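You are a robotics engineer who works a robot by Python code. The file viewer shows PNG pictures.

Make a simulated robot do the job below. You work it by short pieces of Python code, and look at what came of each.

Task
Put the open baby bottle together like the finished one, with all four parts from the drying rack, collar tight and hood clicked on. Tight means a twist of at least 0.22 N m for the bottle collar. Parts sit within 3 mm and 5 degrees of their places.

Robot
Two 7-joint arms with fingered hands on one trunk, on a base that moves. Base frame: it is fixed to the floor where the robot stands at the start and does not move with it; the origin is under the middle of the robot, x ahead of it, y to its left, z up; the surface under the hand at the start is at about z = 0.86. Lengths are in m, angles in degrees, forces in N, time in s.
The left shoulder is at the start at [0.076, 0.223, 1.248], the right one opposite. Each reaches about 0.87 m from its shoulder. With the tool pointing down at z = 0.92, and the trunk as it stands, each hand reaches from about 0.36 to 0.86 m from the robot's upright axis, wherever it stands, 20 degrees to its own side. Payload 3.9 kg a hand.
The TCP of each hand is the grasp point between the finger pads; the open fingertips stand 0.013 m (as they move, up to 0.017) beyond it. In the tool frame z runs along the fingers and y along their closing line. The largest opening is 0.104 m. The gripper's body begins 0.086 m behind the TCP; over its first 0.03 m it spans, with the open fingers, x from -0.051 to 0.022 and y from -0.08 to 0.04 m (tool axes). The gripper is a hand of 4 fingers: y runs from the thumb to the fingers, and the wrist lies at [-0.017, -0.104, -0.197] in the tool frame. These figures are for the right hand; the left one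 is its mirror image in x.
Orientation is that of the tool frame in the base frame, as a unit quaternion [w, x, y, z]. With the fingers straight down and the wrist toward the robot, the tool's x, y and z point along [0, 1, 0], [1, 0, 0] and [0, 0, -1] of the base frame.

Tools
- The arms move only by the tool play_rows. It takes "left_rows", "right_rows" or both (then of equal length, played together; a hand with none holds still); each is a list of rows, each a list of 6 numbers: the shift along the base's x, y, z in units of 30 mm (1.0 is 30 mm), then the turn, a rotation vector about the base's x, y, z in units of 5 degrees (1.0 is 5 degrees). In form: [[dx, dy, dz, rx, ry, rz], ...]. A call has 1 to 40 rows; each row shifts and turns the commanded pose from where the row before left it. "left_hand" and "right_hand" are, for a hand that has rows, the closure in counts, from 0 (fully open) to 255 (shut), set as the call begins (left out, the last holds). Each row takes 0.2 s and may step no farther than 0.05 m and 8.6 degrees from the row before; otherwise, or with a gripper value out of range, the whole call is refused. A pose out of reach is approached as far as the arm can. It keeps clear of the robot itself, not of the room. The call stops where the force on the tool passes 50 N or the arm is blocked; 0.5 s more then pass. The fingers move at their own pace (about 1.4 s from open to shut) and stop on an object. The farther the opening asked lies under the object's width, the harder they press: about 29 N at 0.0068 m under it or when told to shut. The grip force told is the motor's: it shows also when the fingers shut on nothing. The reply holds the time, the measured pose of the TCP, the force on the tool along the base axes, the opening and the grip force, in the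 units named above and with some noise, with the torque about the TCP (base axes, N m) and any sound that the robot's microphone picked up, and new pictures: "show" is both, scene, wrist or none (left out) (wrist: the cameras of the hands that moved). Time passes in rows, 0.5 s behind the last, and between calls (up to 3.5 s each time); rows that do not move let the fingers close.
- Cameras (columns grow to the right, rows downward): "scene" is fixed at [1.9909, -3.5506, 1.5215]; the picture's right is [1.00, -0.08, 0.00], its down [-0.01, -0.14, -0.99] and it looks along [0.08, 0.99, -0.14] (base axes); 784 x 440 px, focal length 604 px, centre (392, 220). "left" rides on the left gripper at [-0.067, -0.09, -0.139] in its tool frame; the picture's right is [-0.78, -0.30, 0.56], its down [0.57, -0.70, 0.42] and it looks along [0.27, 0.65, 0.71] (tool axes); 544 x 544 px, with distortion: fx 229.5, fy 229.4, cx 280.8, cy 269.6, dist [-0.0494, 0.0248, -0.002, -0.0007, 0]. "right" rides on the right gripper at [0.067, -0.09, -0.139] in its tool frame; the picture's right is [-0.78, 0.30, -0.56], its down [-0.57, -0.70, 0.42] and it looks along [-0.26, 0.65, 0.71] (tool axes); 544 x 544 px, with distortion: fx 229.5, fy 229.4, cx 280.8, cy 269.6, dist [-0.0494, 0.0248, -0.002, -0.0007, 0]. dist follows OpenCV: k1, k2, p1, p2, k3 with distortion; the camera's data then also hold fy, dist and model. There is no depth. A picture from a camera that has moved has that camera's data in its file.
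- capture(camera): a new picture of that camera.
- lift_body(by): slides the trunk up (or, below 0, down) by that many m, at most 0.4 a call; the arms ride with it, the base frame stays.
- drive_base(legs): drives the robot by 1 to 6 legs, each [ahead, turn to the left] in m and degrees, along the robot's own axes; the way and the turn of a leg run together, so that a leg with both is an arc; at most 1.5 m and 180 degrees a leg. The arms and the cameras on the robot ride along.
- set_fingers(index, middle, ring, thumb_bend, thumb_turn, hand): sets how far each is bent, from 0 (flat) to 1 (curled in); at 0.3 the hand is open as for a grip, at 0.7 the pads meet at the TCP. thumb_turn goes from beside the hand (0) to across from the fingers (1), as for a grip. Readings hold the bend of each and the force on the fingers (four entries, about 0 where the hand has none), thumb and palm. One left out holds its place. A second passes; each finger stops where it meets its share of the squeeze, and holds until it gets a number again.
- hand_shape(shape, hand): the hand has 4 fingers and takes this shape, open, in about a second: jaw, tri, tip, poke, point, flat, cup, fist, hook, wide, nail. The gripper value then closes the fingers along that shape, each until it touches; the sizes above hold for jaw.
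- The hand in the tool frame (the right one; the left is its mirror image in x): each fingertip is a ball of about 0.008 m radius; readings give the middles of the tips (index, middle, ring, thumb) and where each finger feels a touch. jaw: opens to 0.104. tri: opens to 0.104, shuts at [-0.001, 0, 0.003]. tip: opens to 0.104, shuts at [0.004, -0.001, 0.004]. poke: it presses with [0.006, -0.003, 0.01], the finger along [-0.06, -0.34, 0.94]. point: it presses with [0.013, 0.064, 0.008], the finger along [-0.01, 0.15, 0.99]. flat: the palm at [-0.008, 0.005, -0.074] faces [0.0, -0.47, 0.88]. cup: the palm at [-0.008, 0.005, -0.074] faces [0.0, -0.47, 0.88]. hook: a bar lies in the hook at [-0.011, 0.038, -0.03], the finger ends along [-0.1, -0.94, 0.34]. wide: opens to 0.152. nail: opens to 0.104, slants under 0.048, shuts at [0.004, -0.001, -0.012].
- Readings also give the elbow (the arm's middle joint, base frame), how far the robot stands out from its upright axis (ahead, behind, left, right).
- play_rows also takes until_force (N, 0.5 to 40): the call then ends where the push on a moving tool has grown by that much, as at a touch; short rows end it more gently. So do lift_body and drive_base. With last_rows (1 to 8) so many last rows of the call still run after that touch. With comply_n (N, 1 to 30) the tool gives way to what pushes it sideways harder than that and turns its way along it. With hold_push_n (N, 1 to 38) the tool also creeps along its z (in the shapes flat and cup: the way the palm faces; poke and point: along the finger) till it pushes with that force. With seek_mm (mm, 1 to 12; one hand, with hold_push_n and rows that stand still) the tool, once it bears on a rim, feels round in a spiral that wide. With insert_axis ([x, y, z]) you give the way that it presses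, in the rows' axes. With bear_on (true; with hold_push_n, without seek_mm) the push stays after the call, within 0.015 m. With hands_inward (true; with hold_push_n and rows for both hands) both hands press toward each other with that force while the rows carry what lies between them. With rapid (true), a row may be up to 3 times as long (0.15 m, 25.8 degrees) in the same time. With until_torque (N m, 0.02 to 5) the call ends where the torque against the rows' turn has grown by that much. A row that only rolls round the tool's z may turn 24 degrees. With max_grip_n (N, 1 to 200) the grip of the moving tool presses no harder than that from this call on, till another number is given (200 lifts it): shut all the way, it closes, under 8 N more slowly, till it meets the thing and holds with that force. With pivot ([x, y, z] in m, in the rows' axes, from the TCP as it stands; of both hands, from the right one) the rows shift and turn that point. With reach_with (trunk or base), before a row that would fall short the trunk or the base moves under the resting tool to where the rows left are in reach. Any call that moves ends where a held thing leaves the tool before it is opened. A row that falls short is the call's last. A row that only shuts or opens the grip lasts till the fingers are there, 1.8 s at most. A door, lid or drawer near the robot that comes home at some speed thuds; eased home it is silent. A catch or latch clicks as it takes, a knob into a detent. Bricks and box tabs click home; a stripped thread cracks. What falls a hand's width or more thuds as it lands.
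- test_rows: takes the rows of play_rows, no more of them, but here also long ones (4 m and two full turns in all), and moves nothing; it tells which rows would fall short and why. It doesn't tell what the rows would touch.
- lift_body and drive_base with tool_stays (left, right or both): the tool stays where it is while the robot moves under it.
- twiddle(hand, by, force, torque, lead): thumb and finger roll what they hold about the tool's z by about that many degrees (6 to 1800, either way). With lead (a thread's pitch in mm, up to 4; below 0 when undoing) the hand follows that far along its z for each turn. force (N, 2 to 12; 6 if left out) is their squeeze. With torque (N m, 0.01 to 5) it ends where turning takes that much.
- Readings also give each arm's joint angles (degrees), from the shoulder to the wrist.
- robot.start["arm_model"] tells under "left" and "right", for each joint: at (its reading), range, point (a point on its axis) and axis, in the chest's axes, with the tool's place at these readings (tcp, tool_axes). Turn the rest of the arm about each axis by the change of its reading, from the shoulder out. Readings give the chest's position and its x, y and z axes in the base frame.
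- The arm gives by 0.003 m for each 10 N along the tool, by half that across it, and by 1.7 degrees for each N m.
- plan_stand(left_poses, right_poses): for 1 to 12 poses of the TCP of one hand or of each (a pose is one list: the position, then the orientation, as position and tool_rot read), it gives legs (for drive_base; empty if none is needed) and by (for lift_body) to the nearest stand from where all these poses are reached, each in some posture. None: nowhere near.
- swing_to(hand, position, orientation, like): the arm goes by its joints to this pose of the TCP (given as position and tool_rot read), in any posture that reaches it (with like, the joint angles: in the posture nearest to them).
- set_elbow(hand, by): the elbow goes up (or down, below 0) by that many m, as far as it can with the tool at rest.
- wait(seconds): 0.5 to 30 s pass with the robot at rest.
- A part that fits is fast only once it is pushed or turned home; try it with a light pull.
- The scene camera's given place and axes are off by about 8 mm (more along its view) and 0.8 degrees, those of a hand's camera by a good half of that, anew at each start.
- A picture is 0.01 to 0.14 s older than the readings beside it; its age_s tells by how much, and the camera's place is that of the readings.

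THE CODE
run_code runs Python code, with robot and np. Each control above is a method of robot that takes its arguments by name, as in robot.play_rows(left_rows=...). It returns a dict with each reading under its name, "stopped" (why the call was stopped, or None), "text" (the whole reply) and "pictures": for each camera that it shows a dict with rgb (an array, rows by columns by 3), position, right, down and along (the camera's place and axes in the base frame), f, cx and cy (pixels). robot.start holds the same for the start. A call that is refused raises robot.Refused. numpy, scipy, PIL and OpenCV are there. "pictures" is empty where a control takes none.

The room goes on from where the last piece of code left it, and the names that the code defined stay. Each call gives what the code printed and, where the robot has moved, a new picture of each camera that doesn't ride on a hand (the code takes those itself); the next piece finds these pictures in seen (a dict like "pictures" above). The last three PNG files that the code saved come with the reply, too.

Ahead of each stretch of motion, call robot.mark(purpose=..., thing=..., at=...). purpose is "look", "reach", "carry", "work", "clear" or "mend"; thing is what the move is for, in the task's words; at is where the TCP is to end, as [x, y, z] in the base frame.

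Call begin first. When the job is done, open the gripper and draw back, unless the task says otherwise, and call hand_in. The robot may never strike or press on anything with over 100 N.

Request:
begin()

```text
The code runs in /workdir/runs/start0.
t: 0.0
left_position: [0.5119, 0.327, 1.2032]
left_tool_rot: [0.0, 0.707, 0.707, 0.0]
left_contact_force: [-0.2, -0.5, -0.3]
left_wrist_torque: [0.0, -0.05, 0.01]
left_opening: 0.1034
left_grasp_force: 0.1
left_shape: jaw
left_bend: [0.3, 0.3, 0.3, 0.3, 0.98]
left_finger forces: [0.0, 0.0, 0.0, 0.1, 0.1, 0.1]
left_fingertips: [[-0.0124, 0.0596, 0.003], [0.0107, 0.0598, 0.004], [0.0348, 0.06, 0.0], [-0.0002, -0.0597, 0.002]]
left_joint angles: [15.7, 89.7, 8.3, 128.4, 79.4, -81.1, 43.5]
left_elbow: [0.1271, 0.5077, 1.2598]
right_position: [0.5678, -0.1398, 1.1436]
right_tool_rot: [0.0, 0.707, 0.708, 0.0]
right_contact_force: [-0.3, -0.4, 0.1]
right_wrist_torque: [0.01, 0.01, -0.04]
right_opening: 0.1036
right_grasp_force: 0.0
right_shape: jaw
right_bend: [0.3, 0.3, 0.3, 0.3, 0.98]
right_finger forces: [0.0, 0.0, 0.1, 0.0, 0.0, 0.0]
right_fingertips: [[0.0116, 0.0583, 0.0028], [-0.0107, 0.0606, 0.0035], [-0.0347, 0.0586, 0.0008], [0.0002, -0.0603, 0.001]]
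right_joint angles: [59.1, 61.4, -32.7, 106.6, -120.4, 90.1, -133.5]
right_elbow: [0.286, -0.428, 1.2274]
trunk travel left (down, up): [-0.7, 0.24]
robot x, y, heading: [-0.0007, -0.0001, -0.2]
stands out: [0.645, 0.235, 0.577, 0.507]
chest position: [0.0007, -0.0003, 1.2474]
chest axes: [[1.0, 0.0, -0.0002], [0.0, 1.0, -0.0001], [0.0002, 0.0001, 1.0]]
at 0 s; pictures: scene
```

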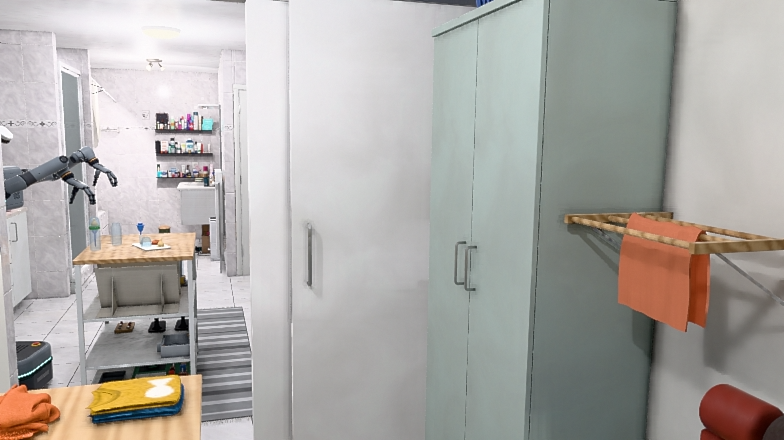

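```python
from PIL import Image
import json
print(robot.start.keys())
print(robot.start["arm_model"])
r=robot.capture(camera="left"); L=r["pictures"]["left"]
r2=robot.capture(camera="right"); R=r2["pictures"]["right"]
for k,v in L.items():
    if k!='rgb': print(k,v)
for k,v in R.items():
    if k!='rgb': print(k,v)
Image.fromarray(L['rgb']).resize((1088,1088),Image.LANCZOS).save("L.png")
Image.fromarray(R['rgb']).resize((1088,1088),Image.LANCZOS).save("R.png")
S=robot.start['pictures']['scene']
Image.fromarray(S['rgb']).crop((40,140,220,290)).resize((1080,900),Image.LANCZOS).save("S.png")
print({k:v for k,v in S.items() if k!='rgb'})
```

```text
dict_keys(['stopped', 'text', 't', 'left_position', 'left_tool_rot', 'left_contact_force', 'left_wrist_torque', 'left_opening', 'left_grasp_force', 'left_shape', 'left_bend', 'left_finger forces', 'left_fingertips', 'left_joint angles', 'left_elbow', 'right_position', 'right_tool_rot', 'right_contact_force', 'right_wrist_torque', 'right_opening', 'right_grasp_force', 'right_shape', 'right_bend', 'right_finger forces', 'right_fingertips', 'right_joint angles', 'right_elbow', 'trunk travel left (down, up)', 'robot x, y, heading', 'stands out', 'chest position', 'chest axes', 'pictures', 'arm_model'])
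{'left': {'at': [15.71, 89.66, 8.34, 128.42, 79.43, -81.06, 43.46], 'range': [[-66.0, 170.0], [-23.0, 147.0], [-147.0, 147.0], [2.0, 144.0], [-164.0, 164.0], [-115.0, 115.0], [-172.0, 172.0]], 'point': [[0.0698, 0.1535, 0.0001], [0.0753, 0.2228, 0.0008], [0.0824, 0.3092, 0.0012], [0.1262, 0.5087, 0.014], [0.2177, 0.4564, 0.055], [0.4059, 0.3436, 0.1518], [0.439, 0.3436, 0.1078]], 'axis': [[0.0001, -0.9553, -0.2956], [0.9626, -0.08, 0.2588], [-0.0816, -0.9967, -0.0048], [0.3953, -0.0279, -0.9181], [-0.6662, 0.6795, -0.3075], [-0.5492, -0.7259, -0.4141], [-0.6019, -0.0001, 0.7985]], 'slides': [False, False, False, False, False, False, False], 'tcp': [0.5104, 0.3268, -0.0448], 'tool_axes': [[-0.0001, 1.0, 0.0001], [1.0, 0.0001, 0.0002], [0.0002, 0.0001, -1.0]]}, 'right': {'at': [59.12, 61.37, -32.72, 106.6, -120.44, 90.14, -133.46], 'range': [[-66.0, 170.0], [-23.0, 147.0], [-147.0, 147.0], [2.0, 144.0], [-164.0, 164.0], [-115.0, 115.0], [-172.0, 172.0]], 'point': [[0.0698, -0.1536, 0.0001], [0.0874, -0.2202, 0.0096], [0.1408, -0.2874, -0.003], [0.2879, -0.4284, -0.0208], [0.3716, -0.3669, 0.0237], [0.4629, -0.1563, 0.0933], [0.496, -0.1563, 0.0494]], 'axis': [[-0.0001, -0.9554, 0.2955], [-0.513, -0.2536, -0.8201], [0.6156, -0.7745, -0.1456], [-0.226, -0.3505, 0.9089], [0.5477, 0.7259, 0.4161], [-0.58, 0.6878, -0.4365], [0.6017, 0.0006, -0.7987]], 'slides': [False, False, False, False, False, False, False], 'tcp': [0.5673, -0.1394, -0.1033], 'tool_axes': [[-0.0004, 1.0, 0.0004], [1.0, 0.0004, -0.0001], [-0.0001, 0.0004, -1.0]]}}
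position [0.4213 0.26   1.3416]
right [-0.2967 -0.7755 -0.5573]
down [-0.7016  0.5729 -0.4237]
along [ 0.6478  0.2654 -0.714 ]
f 229.5
cx 280.8
cy 269.6
fy 229.4
dist [-0.0494  0.0248 -0.002  -0.0007  0.    ]
model radial
age_s 0.113
position [ 0.478  -0.0723  1.2829]
right [ 0.2977 -0.7754  0.5568]
down [-0.7007 -0.5737 -0.4242]
along [ 0.6484 -0.2638 -0.7141]
f 229.5
cx 280.8
cy 269.6
fy 229.4
dist [-0.0494  0.0248 -0.002  -0.0007  0.    ]
model radial
age_s 0.112
{'position': array([ 1.9909, -3.5506,  1.5215]), 'right': array([ 0.9968, -0.0795,  0.    ]), 'down': array([-0.011 , -0.1378, -0.9904]), 'along': array([ 0.0787,  0.9873, -0.1383]), 'f': 604.4, 'cx': 392.0, 'cy': 220.0, 'age_s': 0.108}
at 0 s; pictures: L.png, R.png, S.png
```

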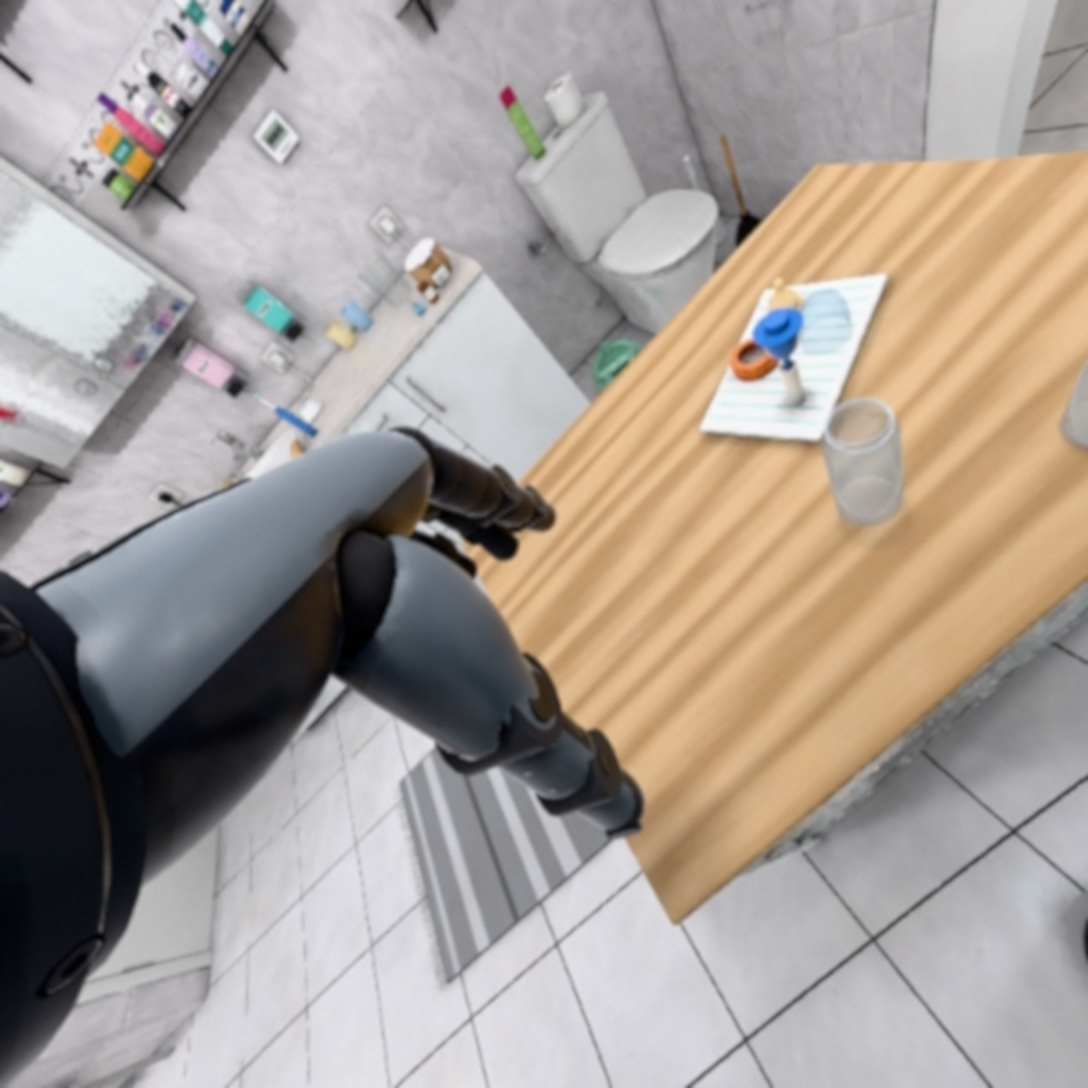

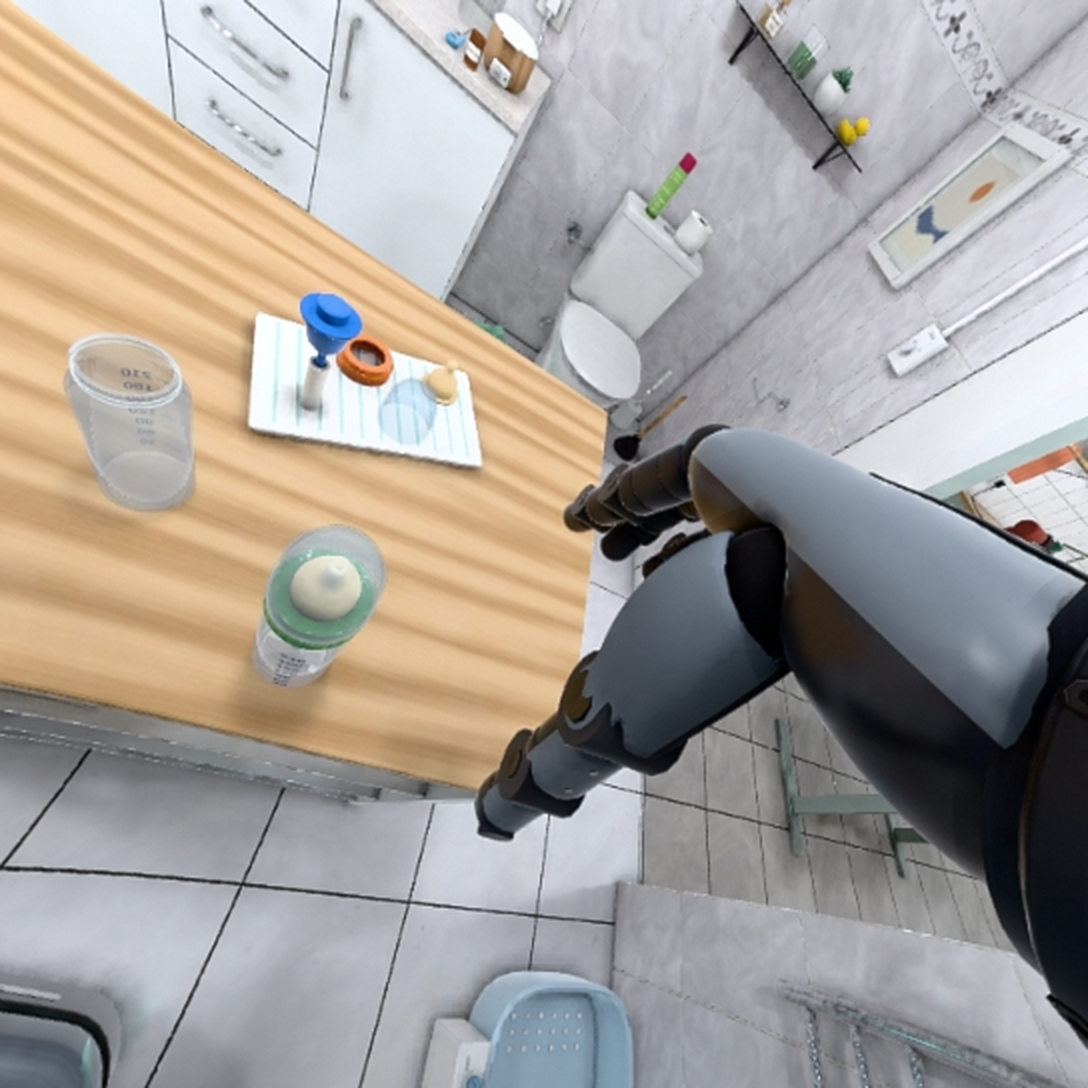

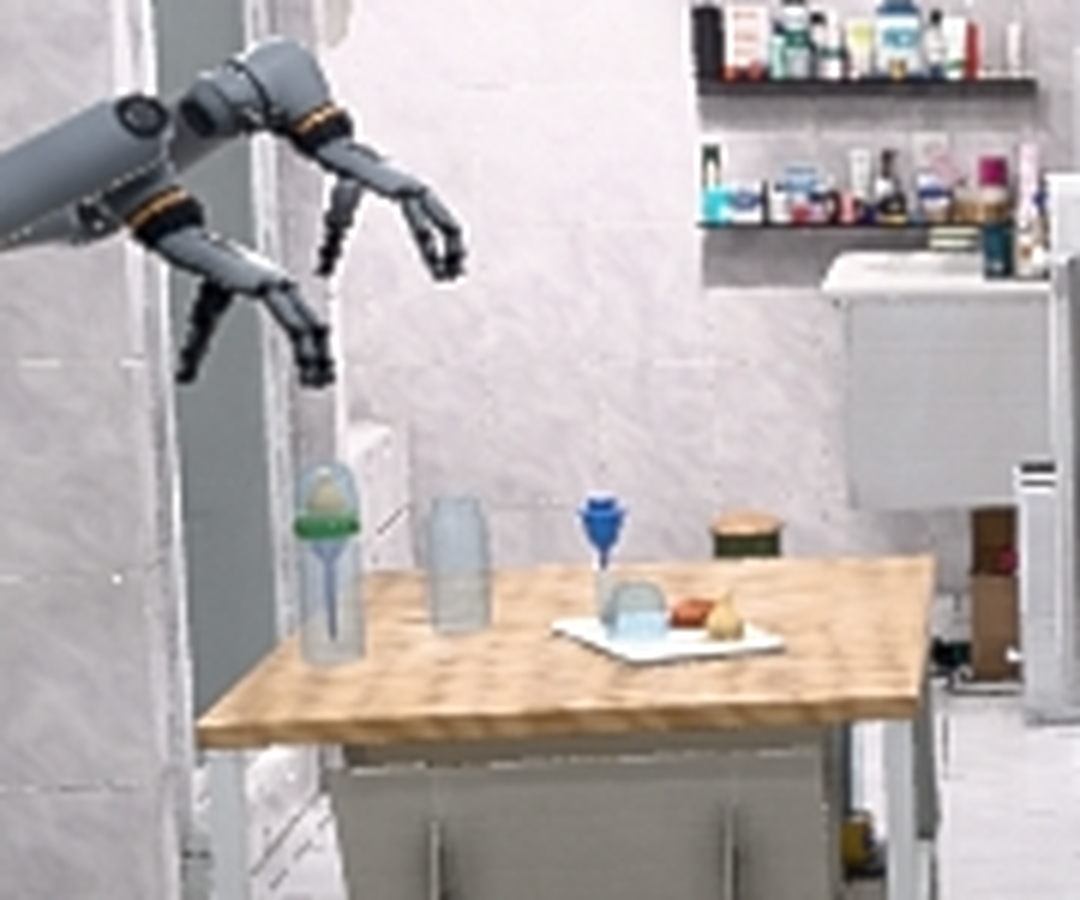

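```python
import cv2
from scipy.spatial.transform import Rotation as Rot
def crop(P,box,name,scale=None,size=1000):
    x0,y0,x1,y1=box
    s=scale or size/max(x1-x0,y1-y0)
    im=Image.fromarray(P['rgb']).crop(box).resize((int(round((x1-x0)*s)),int(round((y1-y0)*s))),Image.BICUBIC)
    im.save(name); return s
def avgcap(cam,n=4):
    ps=[robot.capture(camera=cam)['pictures'][cam] for i in range(n)]
    P=dict(ps[0]); P['rgb']=np.mean([p['rgb'].astype(float) for p in ps],0).round().astype(np.uint8)
    for k in ['position','right','down','along']: P[k]=np.mean([p[k] for p in ps],0)
    return P
R0=avgcap('right',6); L0=avgcap('left',6); S0=avgcap('scene',6)
crop(R0,(115,135,255,245),'a.png',8)
crop(R0,(20,155,210,355),'b.png',5)
crop(L0,(340,125,470,275),'c.png',7)
```

```text
at 0 s; pictures: a.png, b.png, c.png
```

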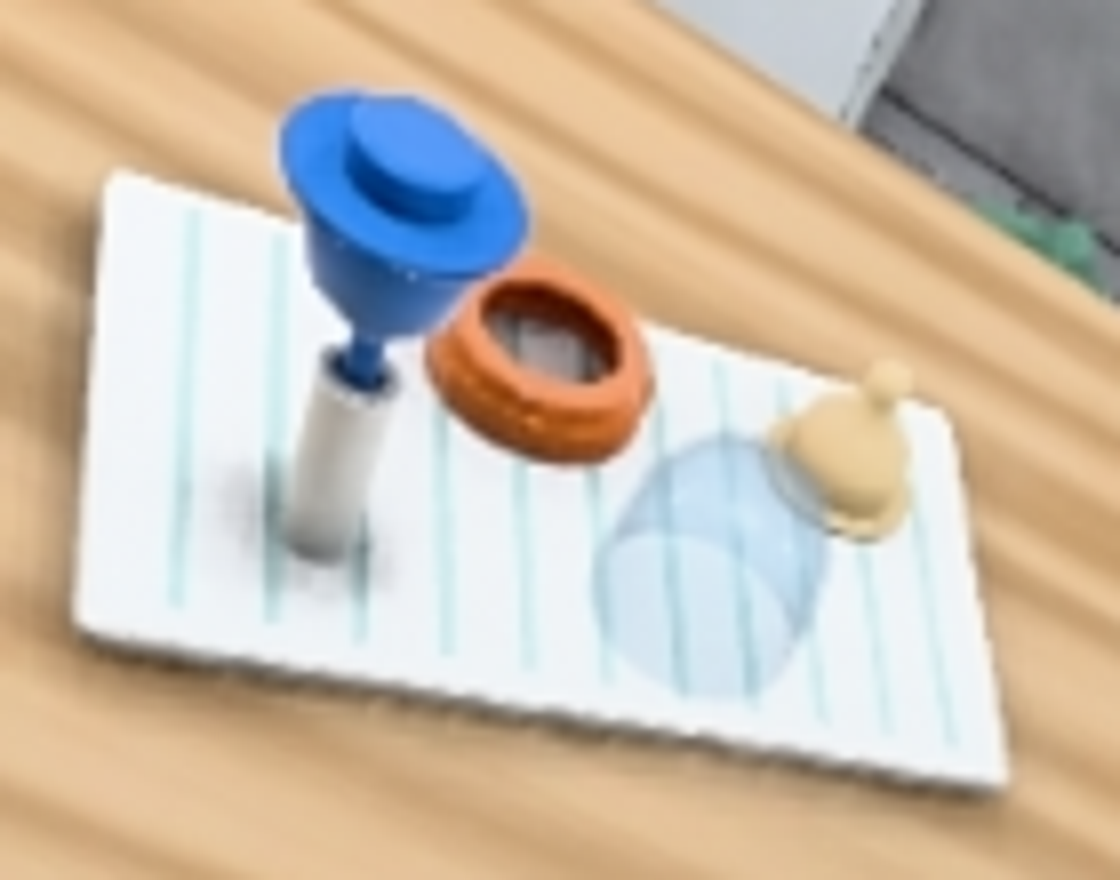

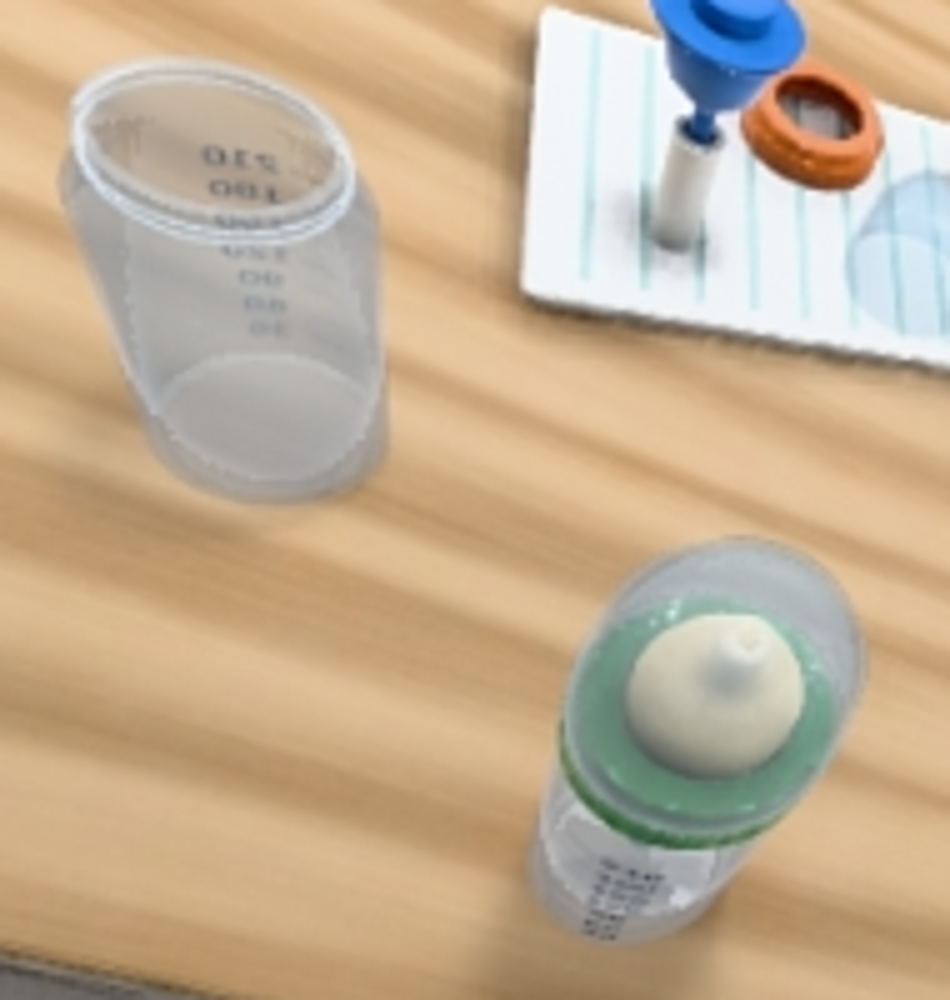

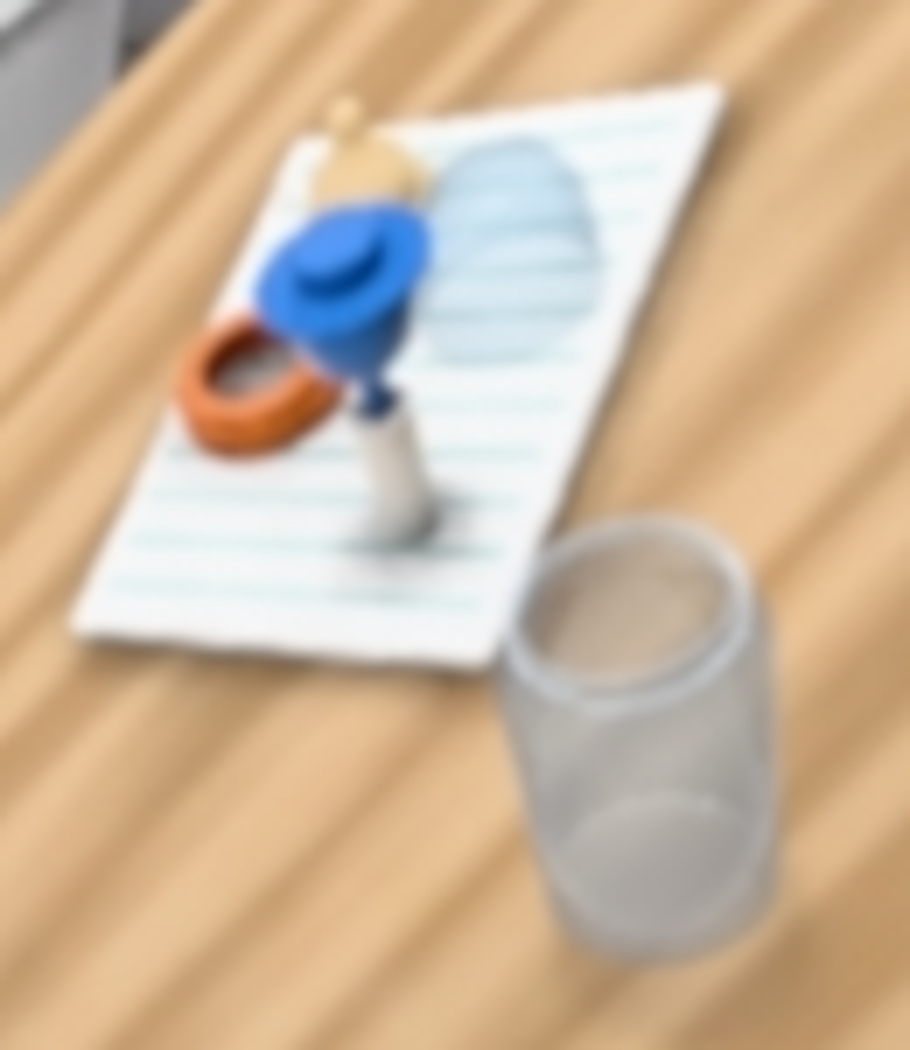

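```python
def K(P): return np.array([[P['f'],0,P['cx']],[0,P.get('fy',P['f']),P['cy']],[0,0,1.]])
def D(P): return np.array(P.get('dist',[0,0,0,0,0]),float)
def Rm(P):
    M=np.array([P['right'],P['down'],P['along']],float)
    U,_,Vt=np.linalg.svd(M); return U@Vt
def proj(P,X):
    X=np.atleast_2d(np.array(X,float)); c=(X-P['position'])@Rm(P).T
    x=c[:,0]/c[:,2]; y=c[:,1]/c[:,2]; k1,k2,p1,p2,k3=D(P); r2=x*x+y*y
    rad=1+k1*r2+k2*r2**2+k3*r2**3
    xd=x*rad+2*p1*x*y+p2*(r2+2*x*x); yd=y*rad+p1*(r2+2*y*y)+2*p2*x*y
    return np.stack([P['f']*xd+P['cx'],P.get('fy',P['f'])*yd+P['cy']],1)
def ray(P,uv):
    n=cv2.undistortPointsIter(np.array([[uv]],float),K(P),D(P),None,None,(3,50,1e-9))[0,0]
    d=Rm(P).T@np.array([n[0],n[1],1]); return d/np.linalg.norm(d)
def onz(P,uv,z):
    d=ray(P,uv); return P['position']+d*(z-P['position'][2])/d[2]
def tri(obs):
    A=np.zeros((3,3)); b=np.zeros(3)
    for P,uv in obs:
        d=ray(P,uv); M=np.eye(3)-np.outer(d,d); A+=M; b+=M@P['position']
    X=np.linalg.solve(A,b)
    return X,[np.linalg.norm(np.cross(X-P['position'],ray(P,uv))) for P,uv in obs]
def c2p(box,s,x,y): return (box[0]+x/s-0.5,box[1]+y/s-0.5)
A=lambda x,y:c2p((115,135),8,x,y); B=lambda x,y:c2p((20,155),5,x,y); C=lambda x,y:c2p((340,125),7,x,y)
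np.set_printoptions(precision=4,suppress=True)
for n,a,c in [('vent top',A(415,145),C(340,250)),('teat tip',A(887,380),C(343,115)),('collar top',A(550,330),C(255,368)),('peg base',A(320,540),C(405,522)),
 ('rack1',A(112,172),C(72,628)),('rack2',A(75,622),C(488,660)),('rack3',A(1008,782),C(722,88)),('rack4',A(945,410),C(297,142)),('bottle top',B(213,145),C(630,612)),('bottle base',B(270,425),C(665,875)),('hood base',A(700,610),C(510,295))]:
    print(n,*tri([(R0,a),(L0,c)]))
crop(S0,(80,205,180,260),'a.png',11)
```

```text
vent top [0.8029 0.0881 0.991 ] [np.float64(0.0011246710685604772), np.float64(0.0011246710685602296)]
teat tip [0.9473 0.0078 0.9071] [np.float64(0.004166785938182902), np.float64(0.004166785938182881)]
collar top [0.8979 0.0862 0.8822] [np.float64(0.0019952895712098285), np.float64(0.001995289571209906)]
peg base [0.8084 0.0884 0.8618] [np.float64(0.005050230822472858), np.float64(0.005050230822472987)]
rack1 [0.8666 0.1934 0.8608] [np.float64(0.0027050804697441953), np.float64(0.002705080469744396)]
rack2 [0.7418 0.1056 0.8649] [np.float64(0.0030699109777062037), np.float64(0.0030699109777061794)]
rack3 [ 0.8898 -0.0918  0.8571] [np.float64(0.0034842841353225663), np.float64(0.0034842841353227225)]
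rack4 [ 1.0126 -0.0024  0.8588] [np.float64(0.0034676288087127035), np.float64(0.003467628808712527)]
bottle top [0.6473 0.1183 0.9898] [np.float64(0.0015010818501171779), np.float64(0.0015010818501173175)]
bottle base [0.6479 0.1176 0.8631] [np.float64(0.0027268252908174044), np.float64(0.0027268252908173455)]
hood base [0.8639 0.0081 0.8647] [np.float64(0.0036396785392917535), np.float64(0.00363967853929171)]
at 0 s; pictures: a.png
```

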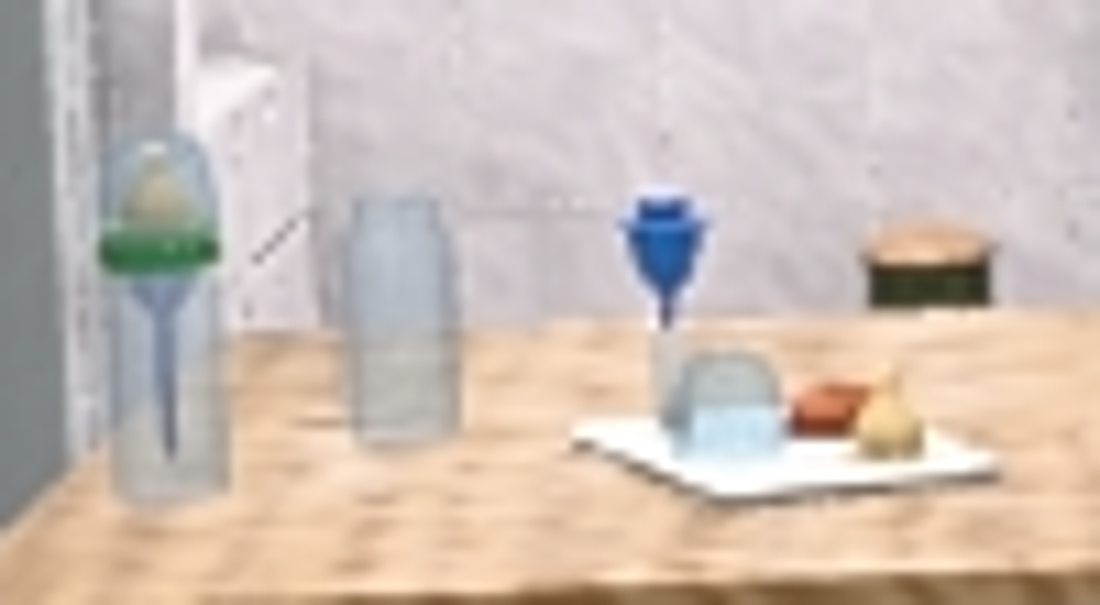

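```python
for n,P,uv in [('L corner',L0,(678/2,922/2)),('L far corner',L0,(818/2,165/2)),('L edge',L0,(1080/2,587/2)),('R edge',R0,(0,686/2)),('R edge2',R0,(470/2,790/2)),('R far corner',R0,(607/2,410/2)),('R right edge',R0,(583/2,650/2)),('R far edge',R0,(170/2,118/2))]:
    print(n,onz(P,uv,0.858))
crop(S0,(0,300,120,420),'a.png',8)
crop(R0,(0,420,140,544),'b.png',6)
for z in [0.0,0.1,0.2,0.3]:
    print(z,onz(R0,(55,515),z),onz(R0,(20,495),z))
for y in [-0.25,0,0.25]:
    d=ray(S0,(52,365)); print(S0['position']+d*(y-S0['position'][1])/d[1])
print(proj(S0,[[0.803,0.088,0.991],[0.647,0.118,0.99]]), c2p((80,205),11,663,200),c2p((80,205),11,397,198))
print('fin',tri([(R0,B(745,640)),(S0,c2p((80,205),11,152,148))]))
```

```text
L corner [0.4083 0.4794 0.858 ]
L far corner [ 1.1761 -0.2054  0.858 ]
L edge [0.4996 0.064  0.858 ]
R edge [0.4917 0.0679 0.858 ]
R edge2 [ 0.5572 -0.2425  0.858 ]
R far corner [ 1.1683 -0.2133  0.858 ]
R right edge [ 0.7425 -0.3083  0.858 ]
R far edge [1.0294 0.4232 0.858 ]
0.0 [ 0.1835 -0.1611  0.    ] [ 0.2068 -0.0381  0.    ]
0.1 [ 0.2064 -0.1542  0.1   ] [ 0.228  -0.0407  0.1   ]
0.2 [ 0.2294 -0.1472  0.2   ] [ 0.2491 -0.0434  0.2   ]
0.3 [ 0.2523 -0.1403  0.3   ] [ 0.2702 -0.0461  0.3   ]
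[ 0.3894 -0.25    0.2796]
[0.2681 0.     0.1855]
[0.1468 0.25   0.0914]
[[142.7095 226.2548]
 [117.338  225.9837]] (139.77272727272728, 222.6818181818182) (115.5909090909091, 222.5)
fin (array([ 0.5801, -0.0528,  1.0614]), [np.float64(0.0013201567095457766), np.float64(0.0013201567095458965)])
at 0 s; pictures: a.png, b.png
```

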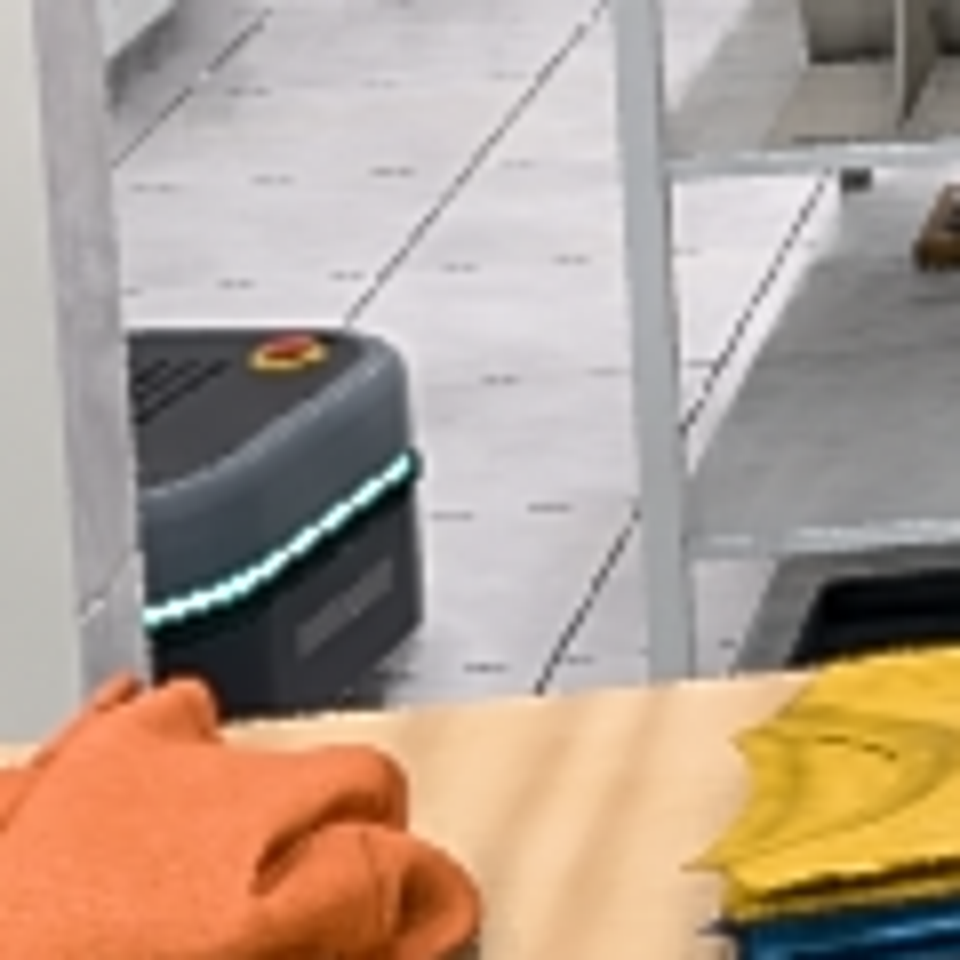

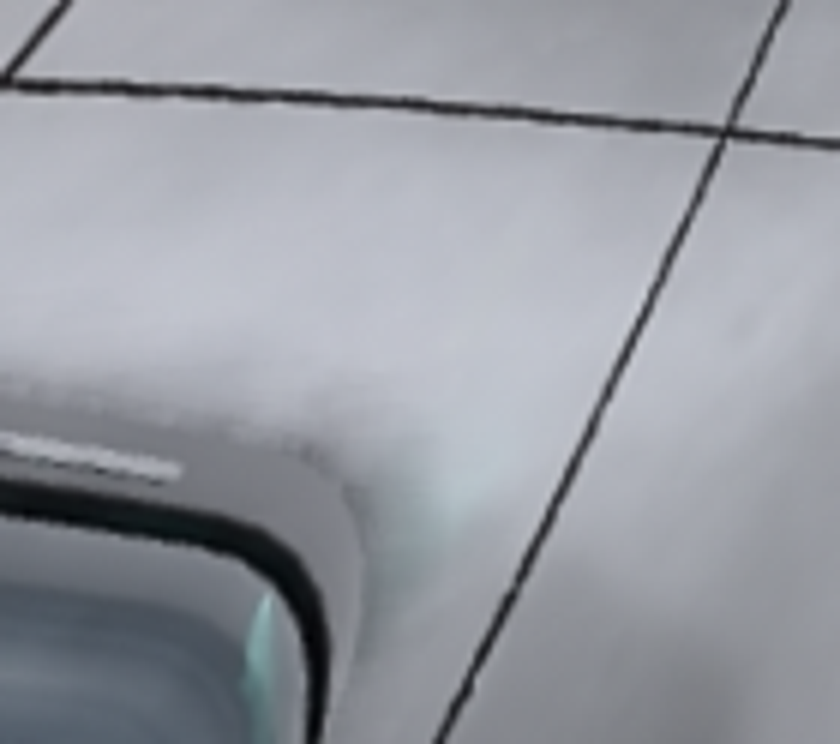

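```python
from scipy.optimize import least_squares
AM=robot.start['arm_model']
def fk(side,q,pts=False):
    m=AM[side]; R=np.eye(3); t=np.zeros(3); P=[]
    for i in range(7):
        a=np.array(m['axis'][i]); a=a/np.linalg.norm(a); p=np.array(m['point'][i])
        P.append(R@p+t)
        Ri=Rot.from_rotvec(a*np.radians(q[i]-m['at'][i])).as_matrix()
        t=R@(p-Ri@p)+t; R=R@Ri
    pos=R@np.array(m['tcp'])+t; Rt=R@np.array(m['tool_axes']).T
    return (pos,Rt,np.array(P)) if pts else (pos,Rt)
def Rz(d): return Rot.from_euler('z',d,degrees=True).as_matrix()
RD=np.array([[0,1,0],[1,0,0],[0,0,-1.]]).T
def down(yaw): return Rz(yaw)@RD
def side_l(az,tilt):
    z=np.array([np.cos(np.radians(az))*np.cos(np.radians(tilt)),np.sin(np.radians(az))*np.cos(np.radians(tilt)),-np.sin(np.radians(tilt))])
    y=np.array([-np.sin(np.radians(az)),np.cos(np.radians(az)),0]); return np.array([np.cross(y,z),y,z]).T
def quat(R): q=Rot.from_matrix(R).as_quat(); return [q[3],q[0],q[1],q[2]]
def q2R(q): return Rot.from_quat([q[1],q[2],q[3],q[0]]).as_matrix()
def ik(side,pos,R,stand,q0,w=0.0005):
    # stand = x,y,heading,chest z
    Rb=Rz(stand[2]); c=np.array([stand[0],stand[1],stand[3]])
    p=Rb.T@(np.array(pos)-c); Rl=Rb.T@R
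    rg=np.array(AM[side]['range']); q0=np.clip(q0,rg[:,0]+2.1,rg[:,1]-2.1)
    def f(q):
        a,b=fk(side,q); return np.r_[(a-p)*10,Rot.from_matrix(b@Rl.T).as_rotvec(),w*np.radians(q-q0)*10]
    s=least_squares(f,q0,bounds=(rg[:,0]+2,rg[:,1]-2),x_scale=50)
    a,b,P=fk(side,s.x,True)
    return s.x,np.linalg.norm(a-p),np.degrees(np.linalg.norm(s.fun[3:6])),(Rb@P.T).T+c
qR=np.array(AM['right']['at']); qL=np.array(AM['left']['at'])
np.set_printoptions(precision=3,suppress=True,linewidth=170)
for stand in [(0.16,0.015,10,1.248),(0.16,0.015,10,1.35)]:
    print('stand',stand)
    for n,p in [('vent',(0.803,0.088,0.99)),('teat',(0.947,0.008,0.905)),('collar',(0.898,0.086,0.878)),('hood',(0.864,0.008,0.89)),('bottle',(0.647,0.118,0.99))]:
        for yaw in [0,30,60]:
            q,e,er,P=ik('right',p,down(yaw),stand,qR)
            print(n,yaw,q.round(),round(e,4),round(er,1),'elbow',P[3],'wrist',P[5])
```

```text
stand (0.16, 0.015, 10, 1.248)
vent 0 [  61.   35.  -49.   83. -144.   82. -120.] 0.0 0.0 elbow [ 0.554 -0.241  1.165] wrist [0.699 0.071 1.187]
vent 30 [  57.   40.  -46.   82. -129.   66. -154.] 0.0 0.0 elbow [ 0.544 -0.272  1.158] wrist [0.721 0.021 1.187]
vent 60 [  90.   52.  -98.   82.  -90.   30. -170.] 0.0038 11.5 elbow [ 0.561 -0.272  1.305] wrist [0.723 0.003 1.181]
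teat 0 [  63.   26.  -44.   39. -142.   54. -145.] 0.0 0.0 elbow [ 0.558 -0.194  1.16 ] wrist [ 0.843 -0.009  1.102]
teat 30 [  75.   36.  -90.   41.  -90.   30. -170.] 0.0038 7.9 elbow [ 0.571 -0.221  1.214] wrist [ 0.838 -0.043  1.095]
teat 60 [  86.   40. -114.   53.  -90.   11. -170.] 0.0108 27.8 elbow [ 0.574 -0.225  1.26 ] wrist [ 0.804 -0.052  1.074]
collar 0 [  62.   20.  -48.   44. -149.   58. -132.] 0.0 0.0 elbow [ 0.551 -0.166  1.145] wrist [0.794 0.069 1.075]
collar 30 [  74.   29.  -87.   40.  -91.   33. -170.] 0.0005 1.0 elbow [ 0.569 -0.187  1.196] wrist [0.812 0.021 1.074]
collar 60 [  83.   33. -109.   53.  -90.   15. -170.] 0.0083 21.1 elbow [ 0.576 -0.195  1.24 ] wrist [0.778 0.012 1.057]
hood 0 [  53.   37.  -48.   70. -146.   64. -129.] 0.0 0.0 elbow [ 0.534 -0.266  1.133] wrist [ 0.76  -0.009  1.087]
hood 30 [  55.   43.  -55.   64. -116.   45. -170.] 0.0 0.0 elbow [ 0.535 -0.288  1.151] wrist [ 0.782 -0.059  1.087]
hood 60 [  88.   47. -116.   70.  -90.   11. -170.] 0.0063 18.8 elbow [ 0.567 -0.259  1.282] wrist [ 0.755 -0.064  1.073]
bottle 0 [  58.   34.  -54.  110. -148.  100. -101.] 0.0 0.0 elbow [ 0.546 -0.241  1.144] wrist [0.543 0.101 1.187]
bottle 30 [  53.   43.  -51.  112. -138.   79. -130.] 0.0 0.0 elbow [ 0.533 -0.289  1.147] wrist [0.565 0.051 1.187]
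bottle 60 [  49.   46.  -47.  106. -118.   64. -170.] 0.0 0.0 elbow [ 0.521 -0.309  1.141] wrist [0.609 0.019 1.187]
stand (0.16, 0.015, 10, 1.35)
vent 0 [  54.   31.  -53.   77. -152.   73. -118.] 0.0 0.0 elbow [ 0.538 -0.232  1.225] wrist [0.699 0.071 1.187]
vent 30 [  51.   36.  -50.   75. -134.   55. -155.] 0.0 0.0 elbow [ 0.53  -0.262  1.223] wrist [0.721 0.021 1.187]
vent 60 [  86.   43. -108.   73.  -90.   18. -170.] 0.0035 10.7 elbow [ 0.572 -0.239  1.37 ] wrist [0.724 0.002 1.181]
teat 0 [  64.   10.  -19.    8. -162.   33. -157.] 0.002 1.5 elbow [ 0.549 -0.126  1.255] wrist [ 0.836 -0.011  1.1  ]
teat 30 [  68.   24.  -94.   26.  -90.   19. -170.] 0.0082 12.0 elbow [ 0.557 -0.178  1.257] wrist [ 0.82  -0.036  1.092]
teat 60 [  75.   28. -118.   37.  -90.    3. -170.] 0.0149 29.2 elbow [ 0.567 -0.187  1.29 ] wrist [ 0.795 -0.051  1.075]
collar 0 [  65.    3.  -33.    8. -162.   35. -140.] 0.001 0.7 elbow [ 0.532 -0.085  1.246] wrist [0.791 0.067 1.074]
collar 30 [  67.   16.  -93.   22.  -90.   21. -170.] 0.0049 6.4 elbow [ 0.545 -0.139  1.24 ] wrist [0.791 0.028 1.07 ]
collar 60 [  74.   21. -115.   36.  -90.    6. -170.] 0.0125 23.5 elbow [ 0.56  -0.155  1.271] wrist [0.766 0.013 1.056]
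hood 0 [  49.   29.  -50.   55. -152.   51. -129.] 0.0 0.0 elbow [ 0.523 -0.233  1.201] wrist [ 0.76  -0.009  1.087]
hood 30 [  65.   37.  -93.   48.  -91.   21. -170.] 0.0004 0.9 elbow [ 0.555 -0.241  1.269] wrist [ 0.779 -0.057  1.086]
hood 60 [  78.   36. -120.   56.  -90.    2. -170.] 0.0073 19.3 elbow [ 0.571 -0.222  1.318] wrist [ 0.751 -0.063  1.074]
bottle 0 [  48.   31.  -59.  104. -159.   91. -100.] 0.0 0.0 elbow [ 0.52  -0.244  1.199] wrist [0.543 0.101 1.187]
bottle 30 [  45.   40.  -57.  106. -148.   69. -130.] 0.0 0.0 elbow [ 0.51  -0.289  1.207] wrist [0.565 0.051 1.187]
bottle 60 [  47.   45.  -59.   99. -123.   50. -170.] 0.0 0.0 elbow [ 0.512 -0.308  1.226] wrist [0.609 0.019 1.187]
at 0 s; pictures: none, as the robot has not moved
```

```python
for stand in [(0.16,0.015,10,1.29),(0.17,0.03,20,1.29)]:
    print('stand',stand)
    q=qR.copy()
    for yaw in [60,40,20,0,-20,-40,-60,-80,-100]:
        q,e,er,P=ik('right',(0.647,0.118,0.99),down(yaw),stand,q)
        print(yaw,q.round(),round(e,4),round(er,1),'elbow',P[3],'wrist',P[5])
    for az in [-50,-70,-90,-110]:
        for tilt in [0,15,30]:
            q,e,er,P=ik('left',(0.647,0.118,0.925),side_l(az,tilt),stand,qL)
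            print('L',az,tilt,q.round(),round(e,4),round(er,1),'elbow',P[3],'wrist',P[5])
```

```text
stand (0.16, 0.015, 10, 1.29)
60 [  48.   46.  -52.  104. -120.   58. -170.] 0.0 0.0 elbow [ 0.516 -0.311  1.176] wrist [0.609 0.019 1.187]
40 [  47.   43.  -50.  109. -137.   69. -144.] 0.0 0.0 elbow [ 0.515 -0.299  1.163] wrist [0.578 0.038 1.187]
20 [  47.   37.  -50.  111. -149.   84. -123.] 0.0 0.0 elbow [ 0.518 -0.275  1.15 ] wrist [0.555 0.067 1.187]
0 [  48.   30.  -51.  109. -158.   99. -106.] 0.0 0.0 elbow [ 0.521 -0.24   1.139] wrist [0.543 0.101 1.187]
-20 [  50.   23.  -52.  103. -162.  112.  -90.] 0.0 0.0 elbow [ 0.525 -0.204  1.137] wrist [0.543 0.138 1.187]
-40 [  69.   24.  -68.   91. -139.  113.  -60.] 0.0 0.0 elbow [ 0.563 -0.171  1.216] wrist [0.556 0.172 1.187]
-60 [  79.   20.  -77.   79. -122.  113.  -40.] 0.0 0.0 elbow [ 0.568 -0.136  1.253] wrist [0.58  0.2   1.187]
-80 [  83.   16.  -82.   67. -108.  113.  -25.] 0.0 0.0 elbow [ 0.565 -0.111  1.269] wrist [0.612 0.218 1.187]
-100 [ 85.  14. -85.  57. -95. 113. -11.] 0.0 0.0 elbow [ 0.561 -0.096  1.272] wrist [0.649 0.224 1.187]
L -50 0 [-16.  16. -33. 109.  73.   8.  22.] 0.0 0.0 elbow [0.117 0.296 1.013] wrist [0.441 0.201 0.908]
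L -50 15 [-29. -12. -23. 113.  30. -20.  31.] 0.0 0.0 elbow [0.102 0.152 1.028] wrist [0.442 0.2   0.96 ]
L -50 30 [-28. -14. -27. 114.  -5. -29.  52.] 0.0 0.0 elbow [0.109 0.141 1.03 ] wrist [0.452 0.188 1.009]
L -70 0 [  6.  42. -54. 104.  60.  20.  61.] 0.0 0.0 elbow [0.209 0.427 1.063] wrist [0.482 0.267 0.908]
L -70 15 [-12.  18. -25. 112.  56. -22.  34.] 0.0 0.0 elbow [0.138 0.314 1.012] wrist [0.482 0.265 0.96 ]
L -70 30 [-13.  14. -27. 116.  26. -34.  50.] 0.0 0.0 elbow [0.14  0.293 1.007] wrist [0.488 0.25  1.009]
L -90 0 [ -1.  13. -10.  92. 104. -53.  -2.] 0.0 0.0 elbow [0.204 0.31  1.007] wrist [0.543 0.315 0.908]
L -90 15 [  0.  25. -21. 103.  91. -40.  11.] 0.0 0.0 elbow [0.199 0.364 1.024] wrist [0.543 0.312 0.96 ]
L -90 30 [  3.  33. -30. 111.  66. -36.  31.] 0.0 0.0 elbow [0.206 0.396 1.041] wrist [0.543 0.297 1.009]
L -110 0 [ 14.  13.  -8.  74. 106. -75.  -4.] 0.0 0.0 elbow [0.283 0.32  1.023] wrist [0.616 0.338 0.908]
L -110 15 [ 13.  21. -16.  86. 100. -66.  -1.] 0.0 0.0 elbow [0.27  0.354 1.031] wrist [0.615 0.336 0.96 ]
L -110 30 [ 14.  30. -25.  97.  89. -57.   6.] 0.0 0.0 elbow [0.266 0.389 1.047] wrist [0.61  0.322 1.009]
stand (0.17, 0.03, 20, 1.29)
60 [  37.   63.  -45.  116. -120.   56. -164.] 0.0 0.0 elbow [ 0.541 -0.317  1.197] wrist [0.609 0.019 1.187]
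40 [  36.   58.  -43.  121. -136.   69. -138.] 0.0 0.0 elbow [ 0.542 -0.304  1.179] wrist [0.578 0.038 1.187]
20 [  37.   52.  -43.  123. -148.   85. -118.] 0.0 0.0 elbow [ 0.547 -0.277  1.159] wrist [0.555 0.067 1.187]
0 [  39.   44.  -44.  121. -156.  102. -102.] 0.0 0.0 elbow [ 0.552 -0.241  1.14 ] wrist [0.543 0.101 1.187]
-20 [  48.   41.  -52.  114. -152.  113.  -80.] 0.0 0.0 elbow [ 0.578 -0.205  1.163] wrist [0.543 0.138 1.187]
-40 [  68.   41.  -71.  104. -131.  113.  -50.] 0.0 0.0 elbow [ 0.611 -0.163  1.237] wrist [0.556 0.172 1.187]
-60 [  76.   37.  -79.   93. -116.  113.  -31.] 0.0 0.0 elbow [ 0.617 -0.132  1.265] wrist [0.58  0.2   1.187]
-80 [  79.   34.  -83.   84. -103.  113.  -16.] 0.0 0.0 elbow [ 0.616 -0.113  1.274] wrist [0.612 0.218 1.187]
-100 [ 79.  33. -83.  76. -93. 113.  -1.] 0.0 0.0 elbow [ 0.615 -0.106  1.271] wrist [0.649 0.224 1.187]
L -50 0 [-12.  10. -39. 104.  74.   4.  18.] 0.0 0.0 elbow [0.111 0.281 1.004] wrist [0.441 0.201 0.908]
L -50 15 [-26. -13. -31. 108.  27. -20.  30.] 0.0 0.0 elbow [0.102 0.151 1.027] wrist [0.442 0.2   0.96 ]
L -50 30 [-25. -14. -36. 108.  -8. -29.  54.] 0.0 0.0 elbow [0.108 0.146 1.028] wrist [0.452 0.188 1.009]
L -70 0 [ -7.   7. -24.  99.  94. -30.  -0.] 0.0 0.0 elbow [0.141 0.284 1.001] wrist [0.482 0.267 0.908]
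L -70 15 [ -6.  13. -34. 107.  53. -25.  34.] 0.0 0.0 elbow [0.136 0.305 1.003] wrist [0.482 0.265 0.96 ]
L -70 30 [ -6.  10. -37. 110.  24. -35.  49.] 0.0 0.0 elbow [0.14  0.29  1.001] wrist [0.488 0.25  1.009]
L -90 0 [  6.   8. -19.  86. 100. -53.  -2.] 0.0 0.0 elbow [0.204 0.31  1.006] wrist [0.543 0.315 0.908]
L -90 15 [  8.  19. -30.  98.  87. -42.  12.] 0.0 0.0 elbow [0.197 0.358 1.018] wrist [0.543 0.312 0.96 ]
L -90 30 [ 11.  24. -38. 105.  63. -39.  30.] 0.0 0.0 elbow [0.202 0.384 1.028] wrist [0.543 0.297 1.009]
L -110 0 [ 22.   5. -14.  66. 102. -76.  -6.] 0.0 0.0 elbow [0.286 0.317 1.031] wrist [0.616 0.338 0.908]
L -110 15 [ 21.  12. -24.  79.  96. -67.  -1.] 0.0 0.0 elbow [0.27  0.349 1.033] wrist [0.615 0.336 0.96 ]
L -110 30 [ 22.  20. -33.  91.  86. -59.   6.] 0.0 0.0 elbow [0.264 0.381 1.043] wrist [0.61  0.322 1.009]
at 0 s; pictures: none, as the robot has not moved
```

```python
def brief(r,sides=('left','right')):
    print('t',r['t'],'stopped',r['stopped'])
    for s in sides:
        if s+'_position' in r:
            R=q2R(r[s+'_tool_rot'])
            print(s,'pos',np.round(r[s+'_position'],4).tolist(),'y',R[:,1].round(3),'z',R[:,2].round(3),'F',r[s+'_contact_force'],'T',r[s+'_wrist_torque'],'open',r[s+'_opening'],'grip',r[s+'_grasp_force'],'ff',r[s+'_finger forces'])
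            print('   q',r[s+'_joint angles'],'elbow',r[s+'_elbow'])
    for l in r['text'].split('\n'):
        if not (l.startswith('left_') or l.startswith('right_') or l.startswith('t:') or l.startswith('chest axes') or l.startswith('trunk travel') or l.startswith('stands out')): print('  |',l)
robot.mark(purpose="reach",thing="the parts on the drying rack",at=[0.753,-0.024,1.184])
r=robot.lift_body(by=0.04); brief(r)
r=robot.drive_base(legs=[[0.17,10]]); brief(r); last=r
R1=avgcap('right',6); L1=avgcap('left',6)
Image.fromarray(R1['rgb']).resize((1088,1088),Image.LANCZOS).save("R.png")
Image.fromarray(L1['rgb']).resize((1088,1088),Image.LANCZOS).save("L.png")
```

```text
t 1.1 stopped None
left pos [0.5118, 0.3282, 1.242] y [ 1.     0.    -0.001] z [-0.001  0.001 -1.   ] F [-0.8, -0.2, 0.4] T [0.0, 0.02, 0.01] open 0.1034 grip 0.1 ff [0.0, 0.0, 0.0, 0.0, 0.0, 0.1]
   q [16.0, 90.0, 8.3, 128.2, 79.9, -81.0, 43.4] elbow [0.1249, 0.5094, 1.2999]
right pos [0.5679, -0.139, 1.1846] y [ 1.     0.001 -0.001] z [-0.001  0.001 -1.   ] F [0.5, -0.7, -1.0] T [0.03, -0.01, 0.01] open 0.1036 grip 0.1 ff [0.1, 0.0, 0.0, 0.1, 0.0, 0.1]
   q [59.5, 61.5, -32.9, 106.5, -120.1, 90.2, -133.4] elbow [0.2885, -0.4297, 1.2664]
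  | robot x, y, heading: [-0.0007, -0.0001, -0.2]
  | chest position: [0.0014, 0.0014, 1.2849]
t 3.2 stopped None
left pos [0.6103, 0.4308, 1.242] y [0.983 0.183 0.   ] z [ 0.  0. -1.] F [-1.0, 0.2, -0.1] T [0.0, 0.0, 0.01] open 0.1034 grip 0.0 ff [0.1, 0.0, 0.0, 0.0, 0.0, 0.0]
   q [16.1, 90.1, 8.2, 128.2, 79.9, -81.0, 43.4] elbow [0.1995, 0.5384, 1.3022]
right pos [0.753, -0.0185, 1.1841] y [ 0.983  0.182 -0.002] z [-0.001 -0.002 -1.   ] F [0.1, -0.5, 0.7] T [0.0, 0.01, 0.0] open 0.1038 grip 0.1 ff [0.0, 0.1, 0.0, 0.1, 0.0, 0.0]
   q [59.5, 61.5, -32.9, 106.4, -120.1, 90.2, -133.5] elbow [0.5288, -0.3532, 1.2681]
  | robot x, y, heading: [0.1686, 0.0174, 10.5]
  | chest position: [0.1685, 0.0156, 1.2849]
at 3 s; pictures: scene, R.png, L.png
```

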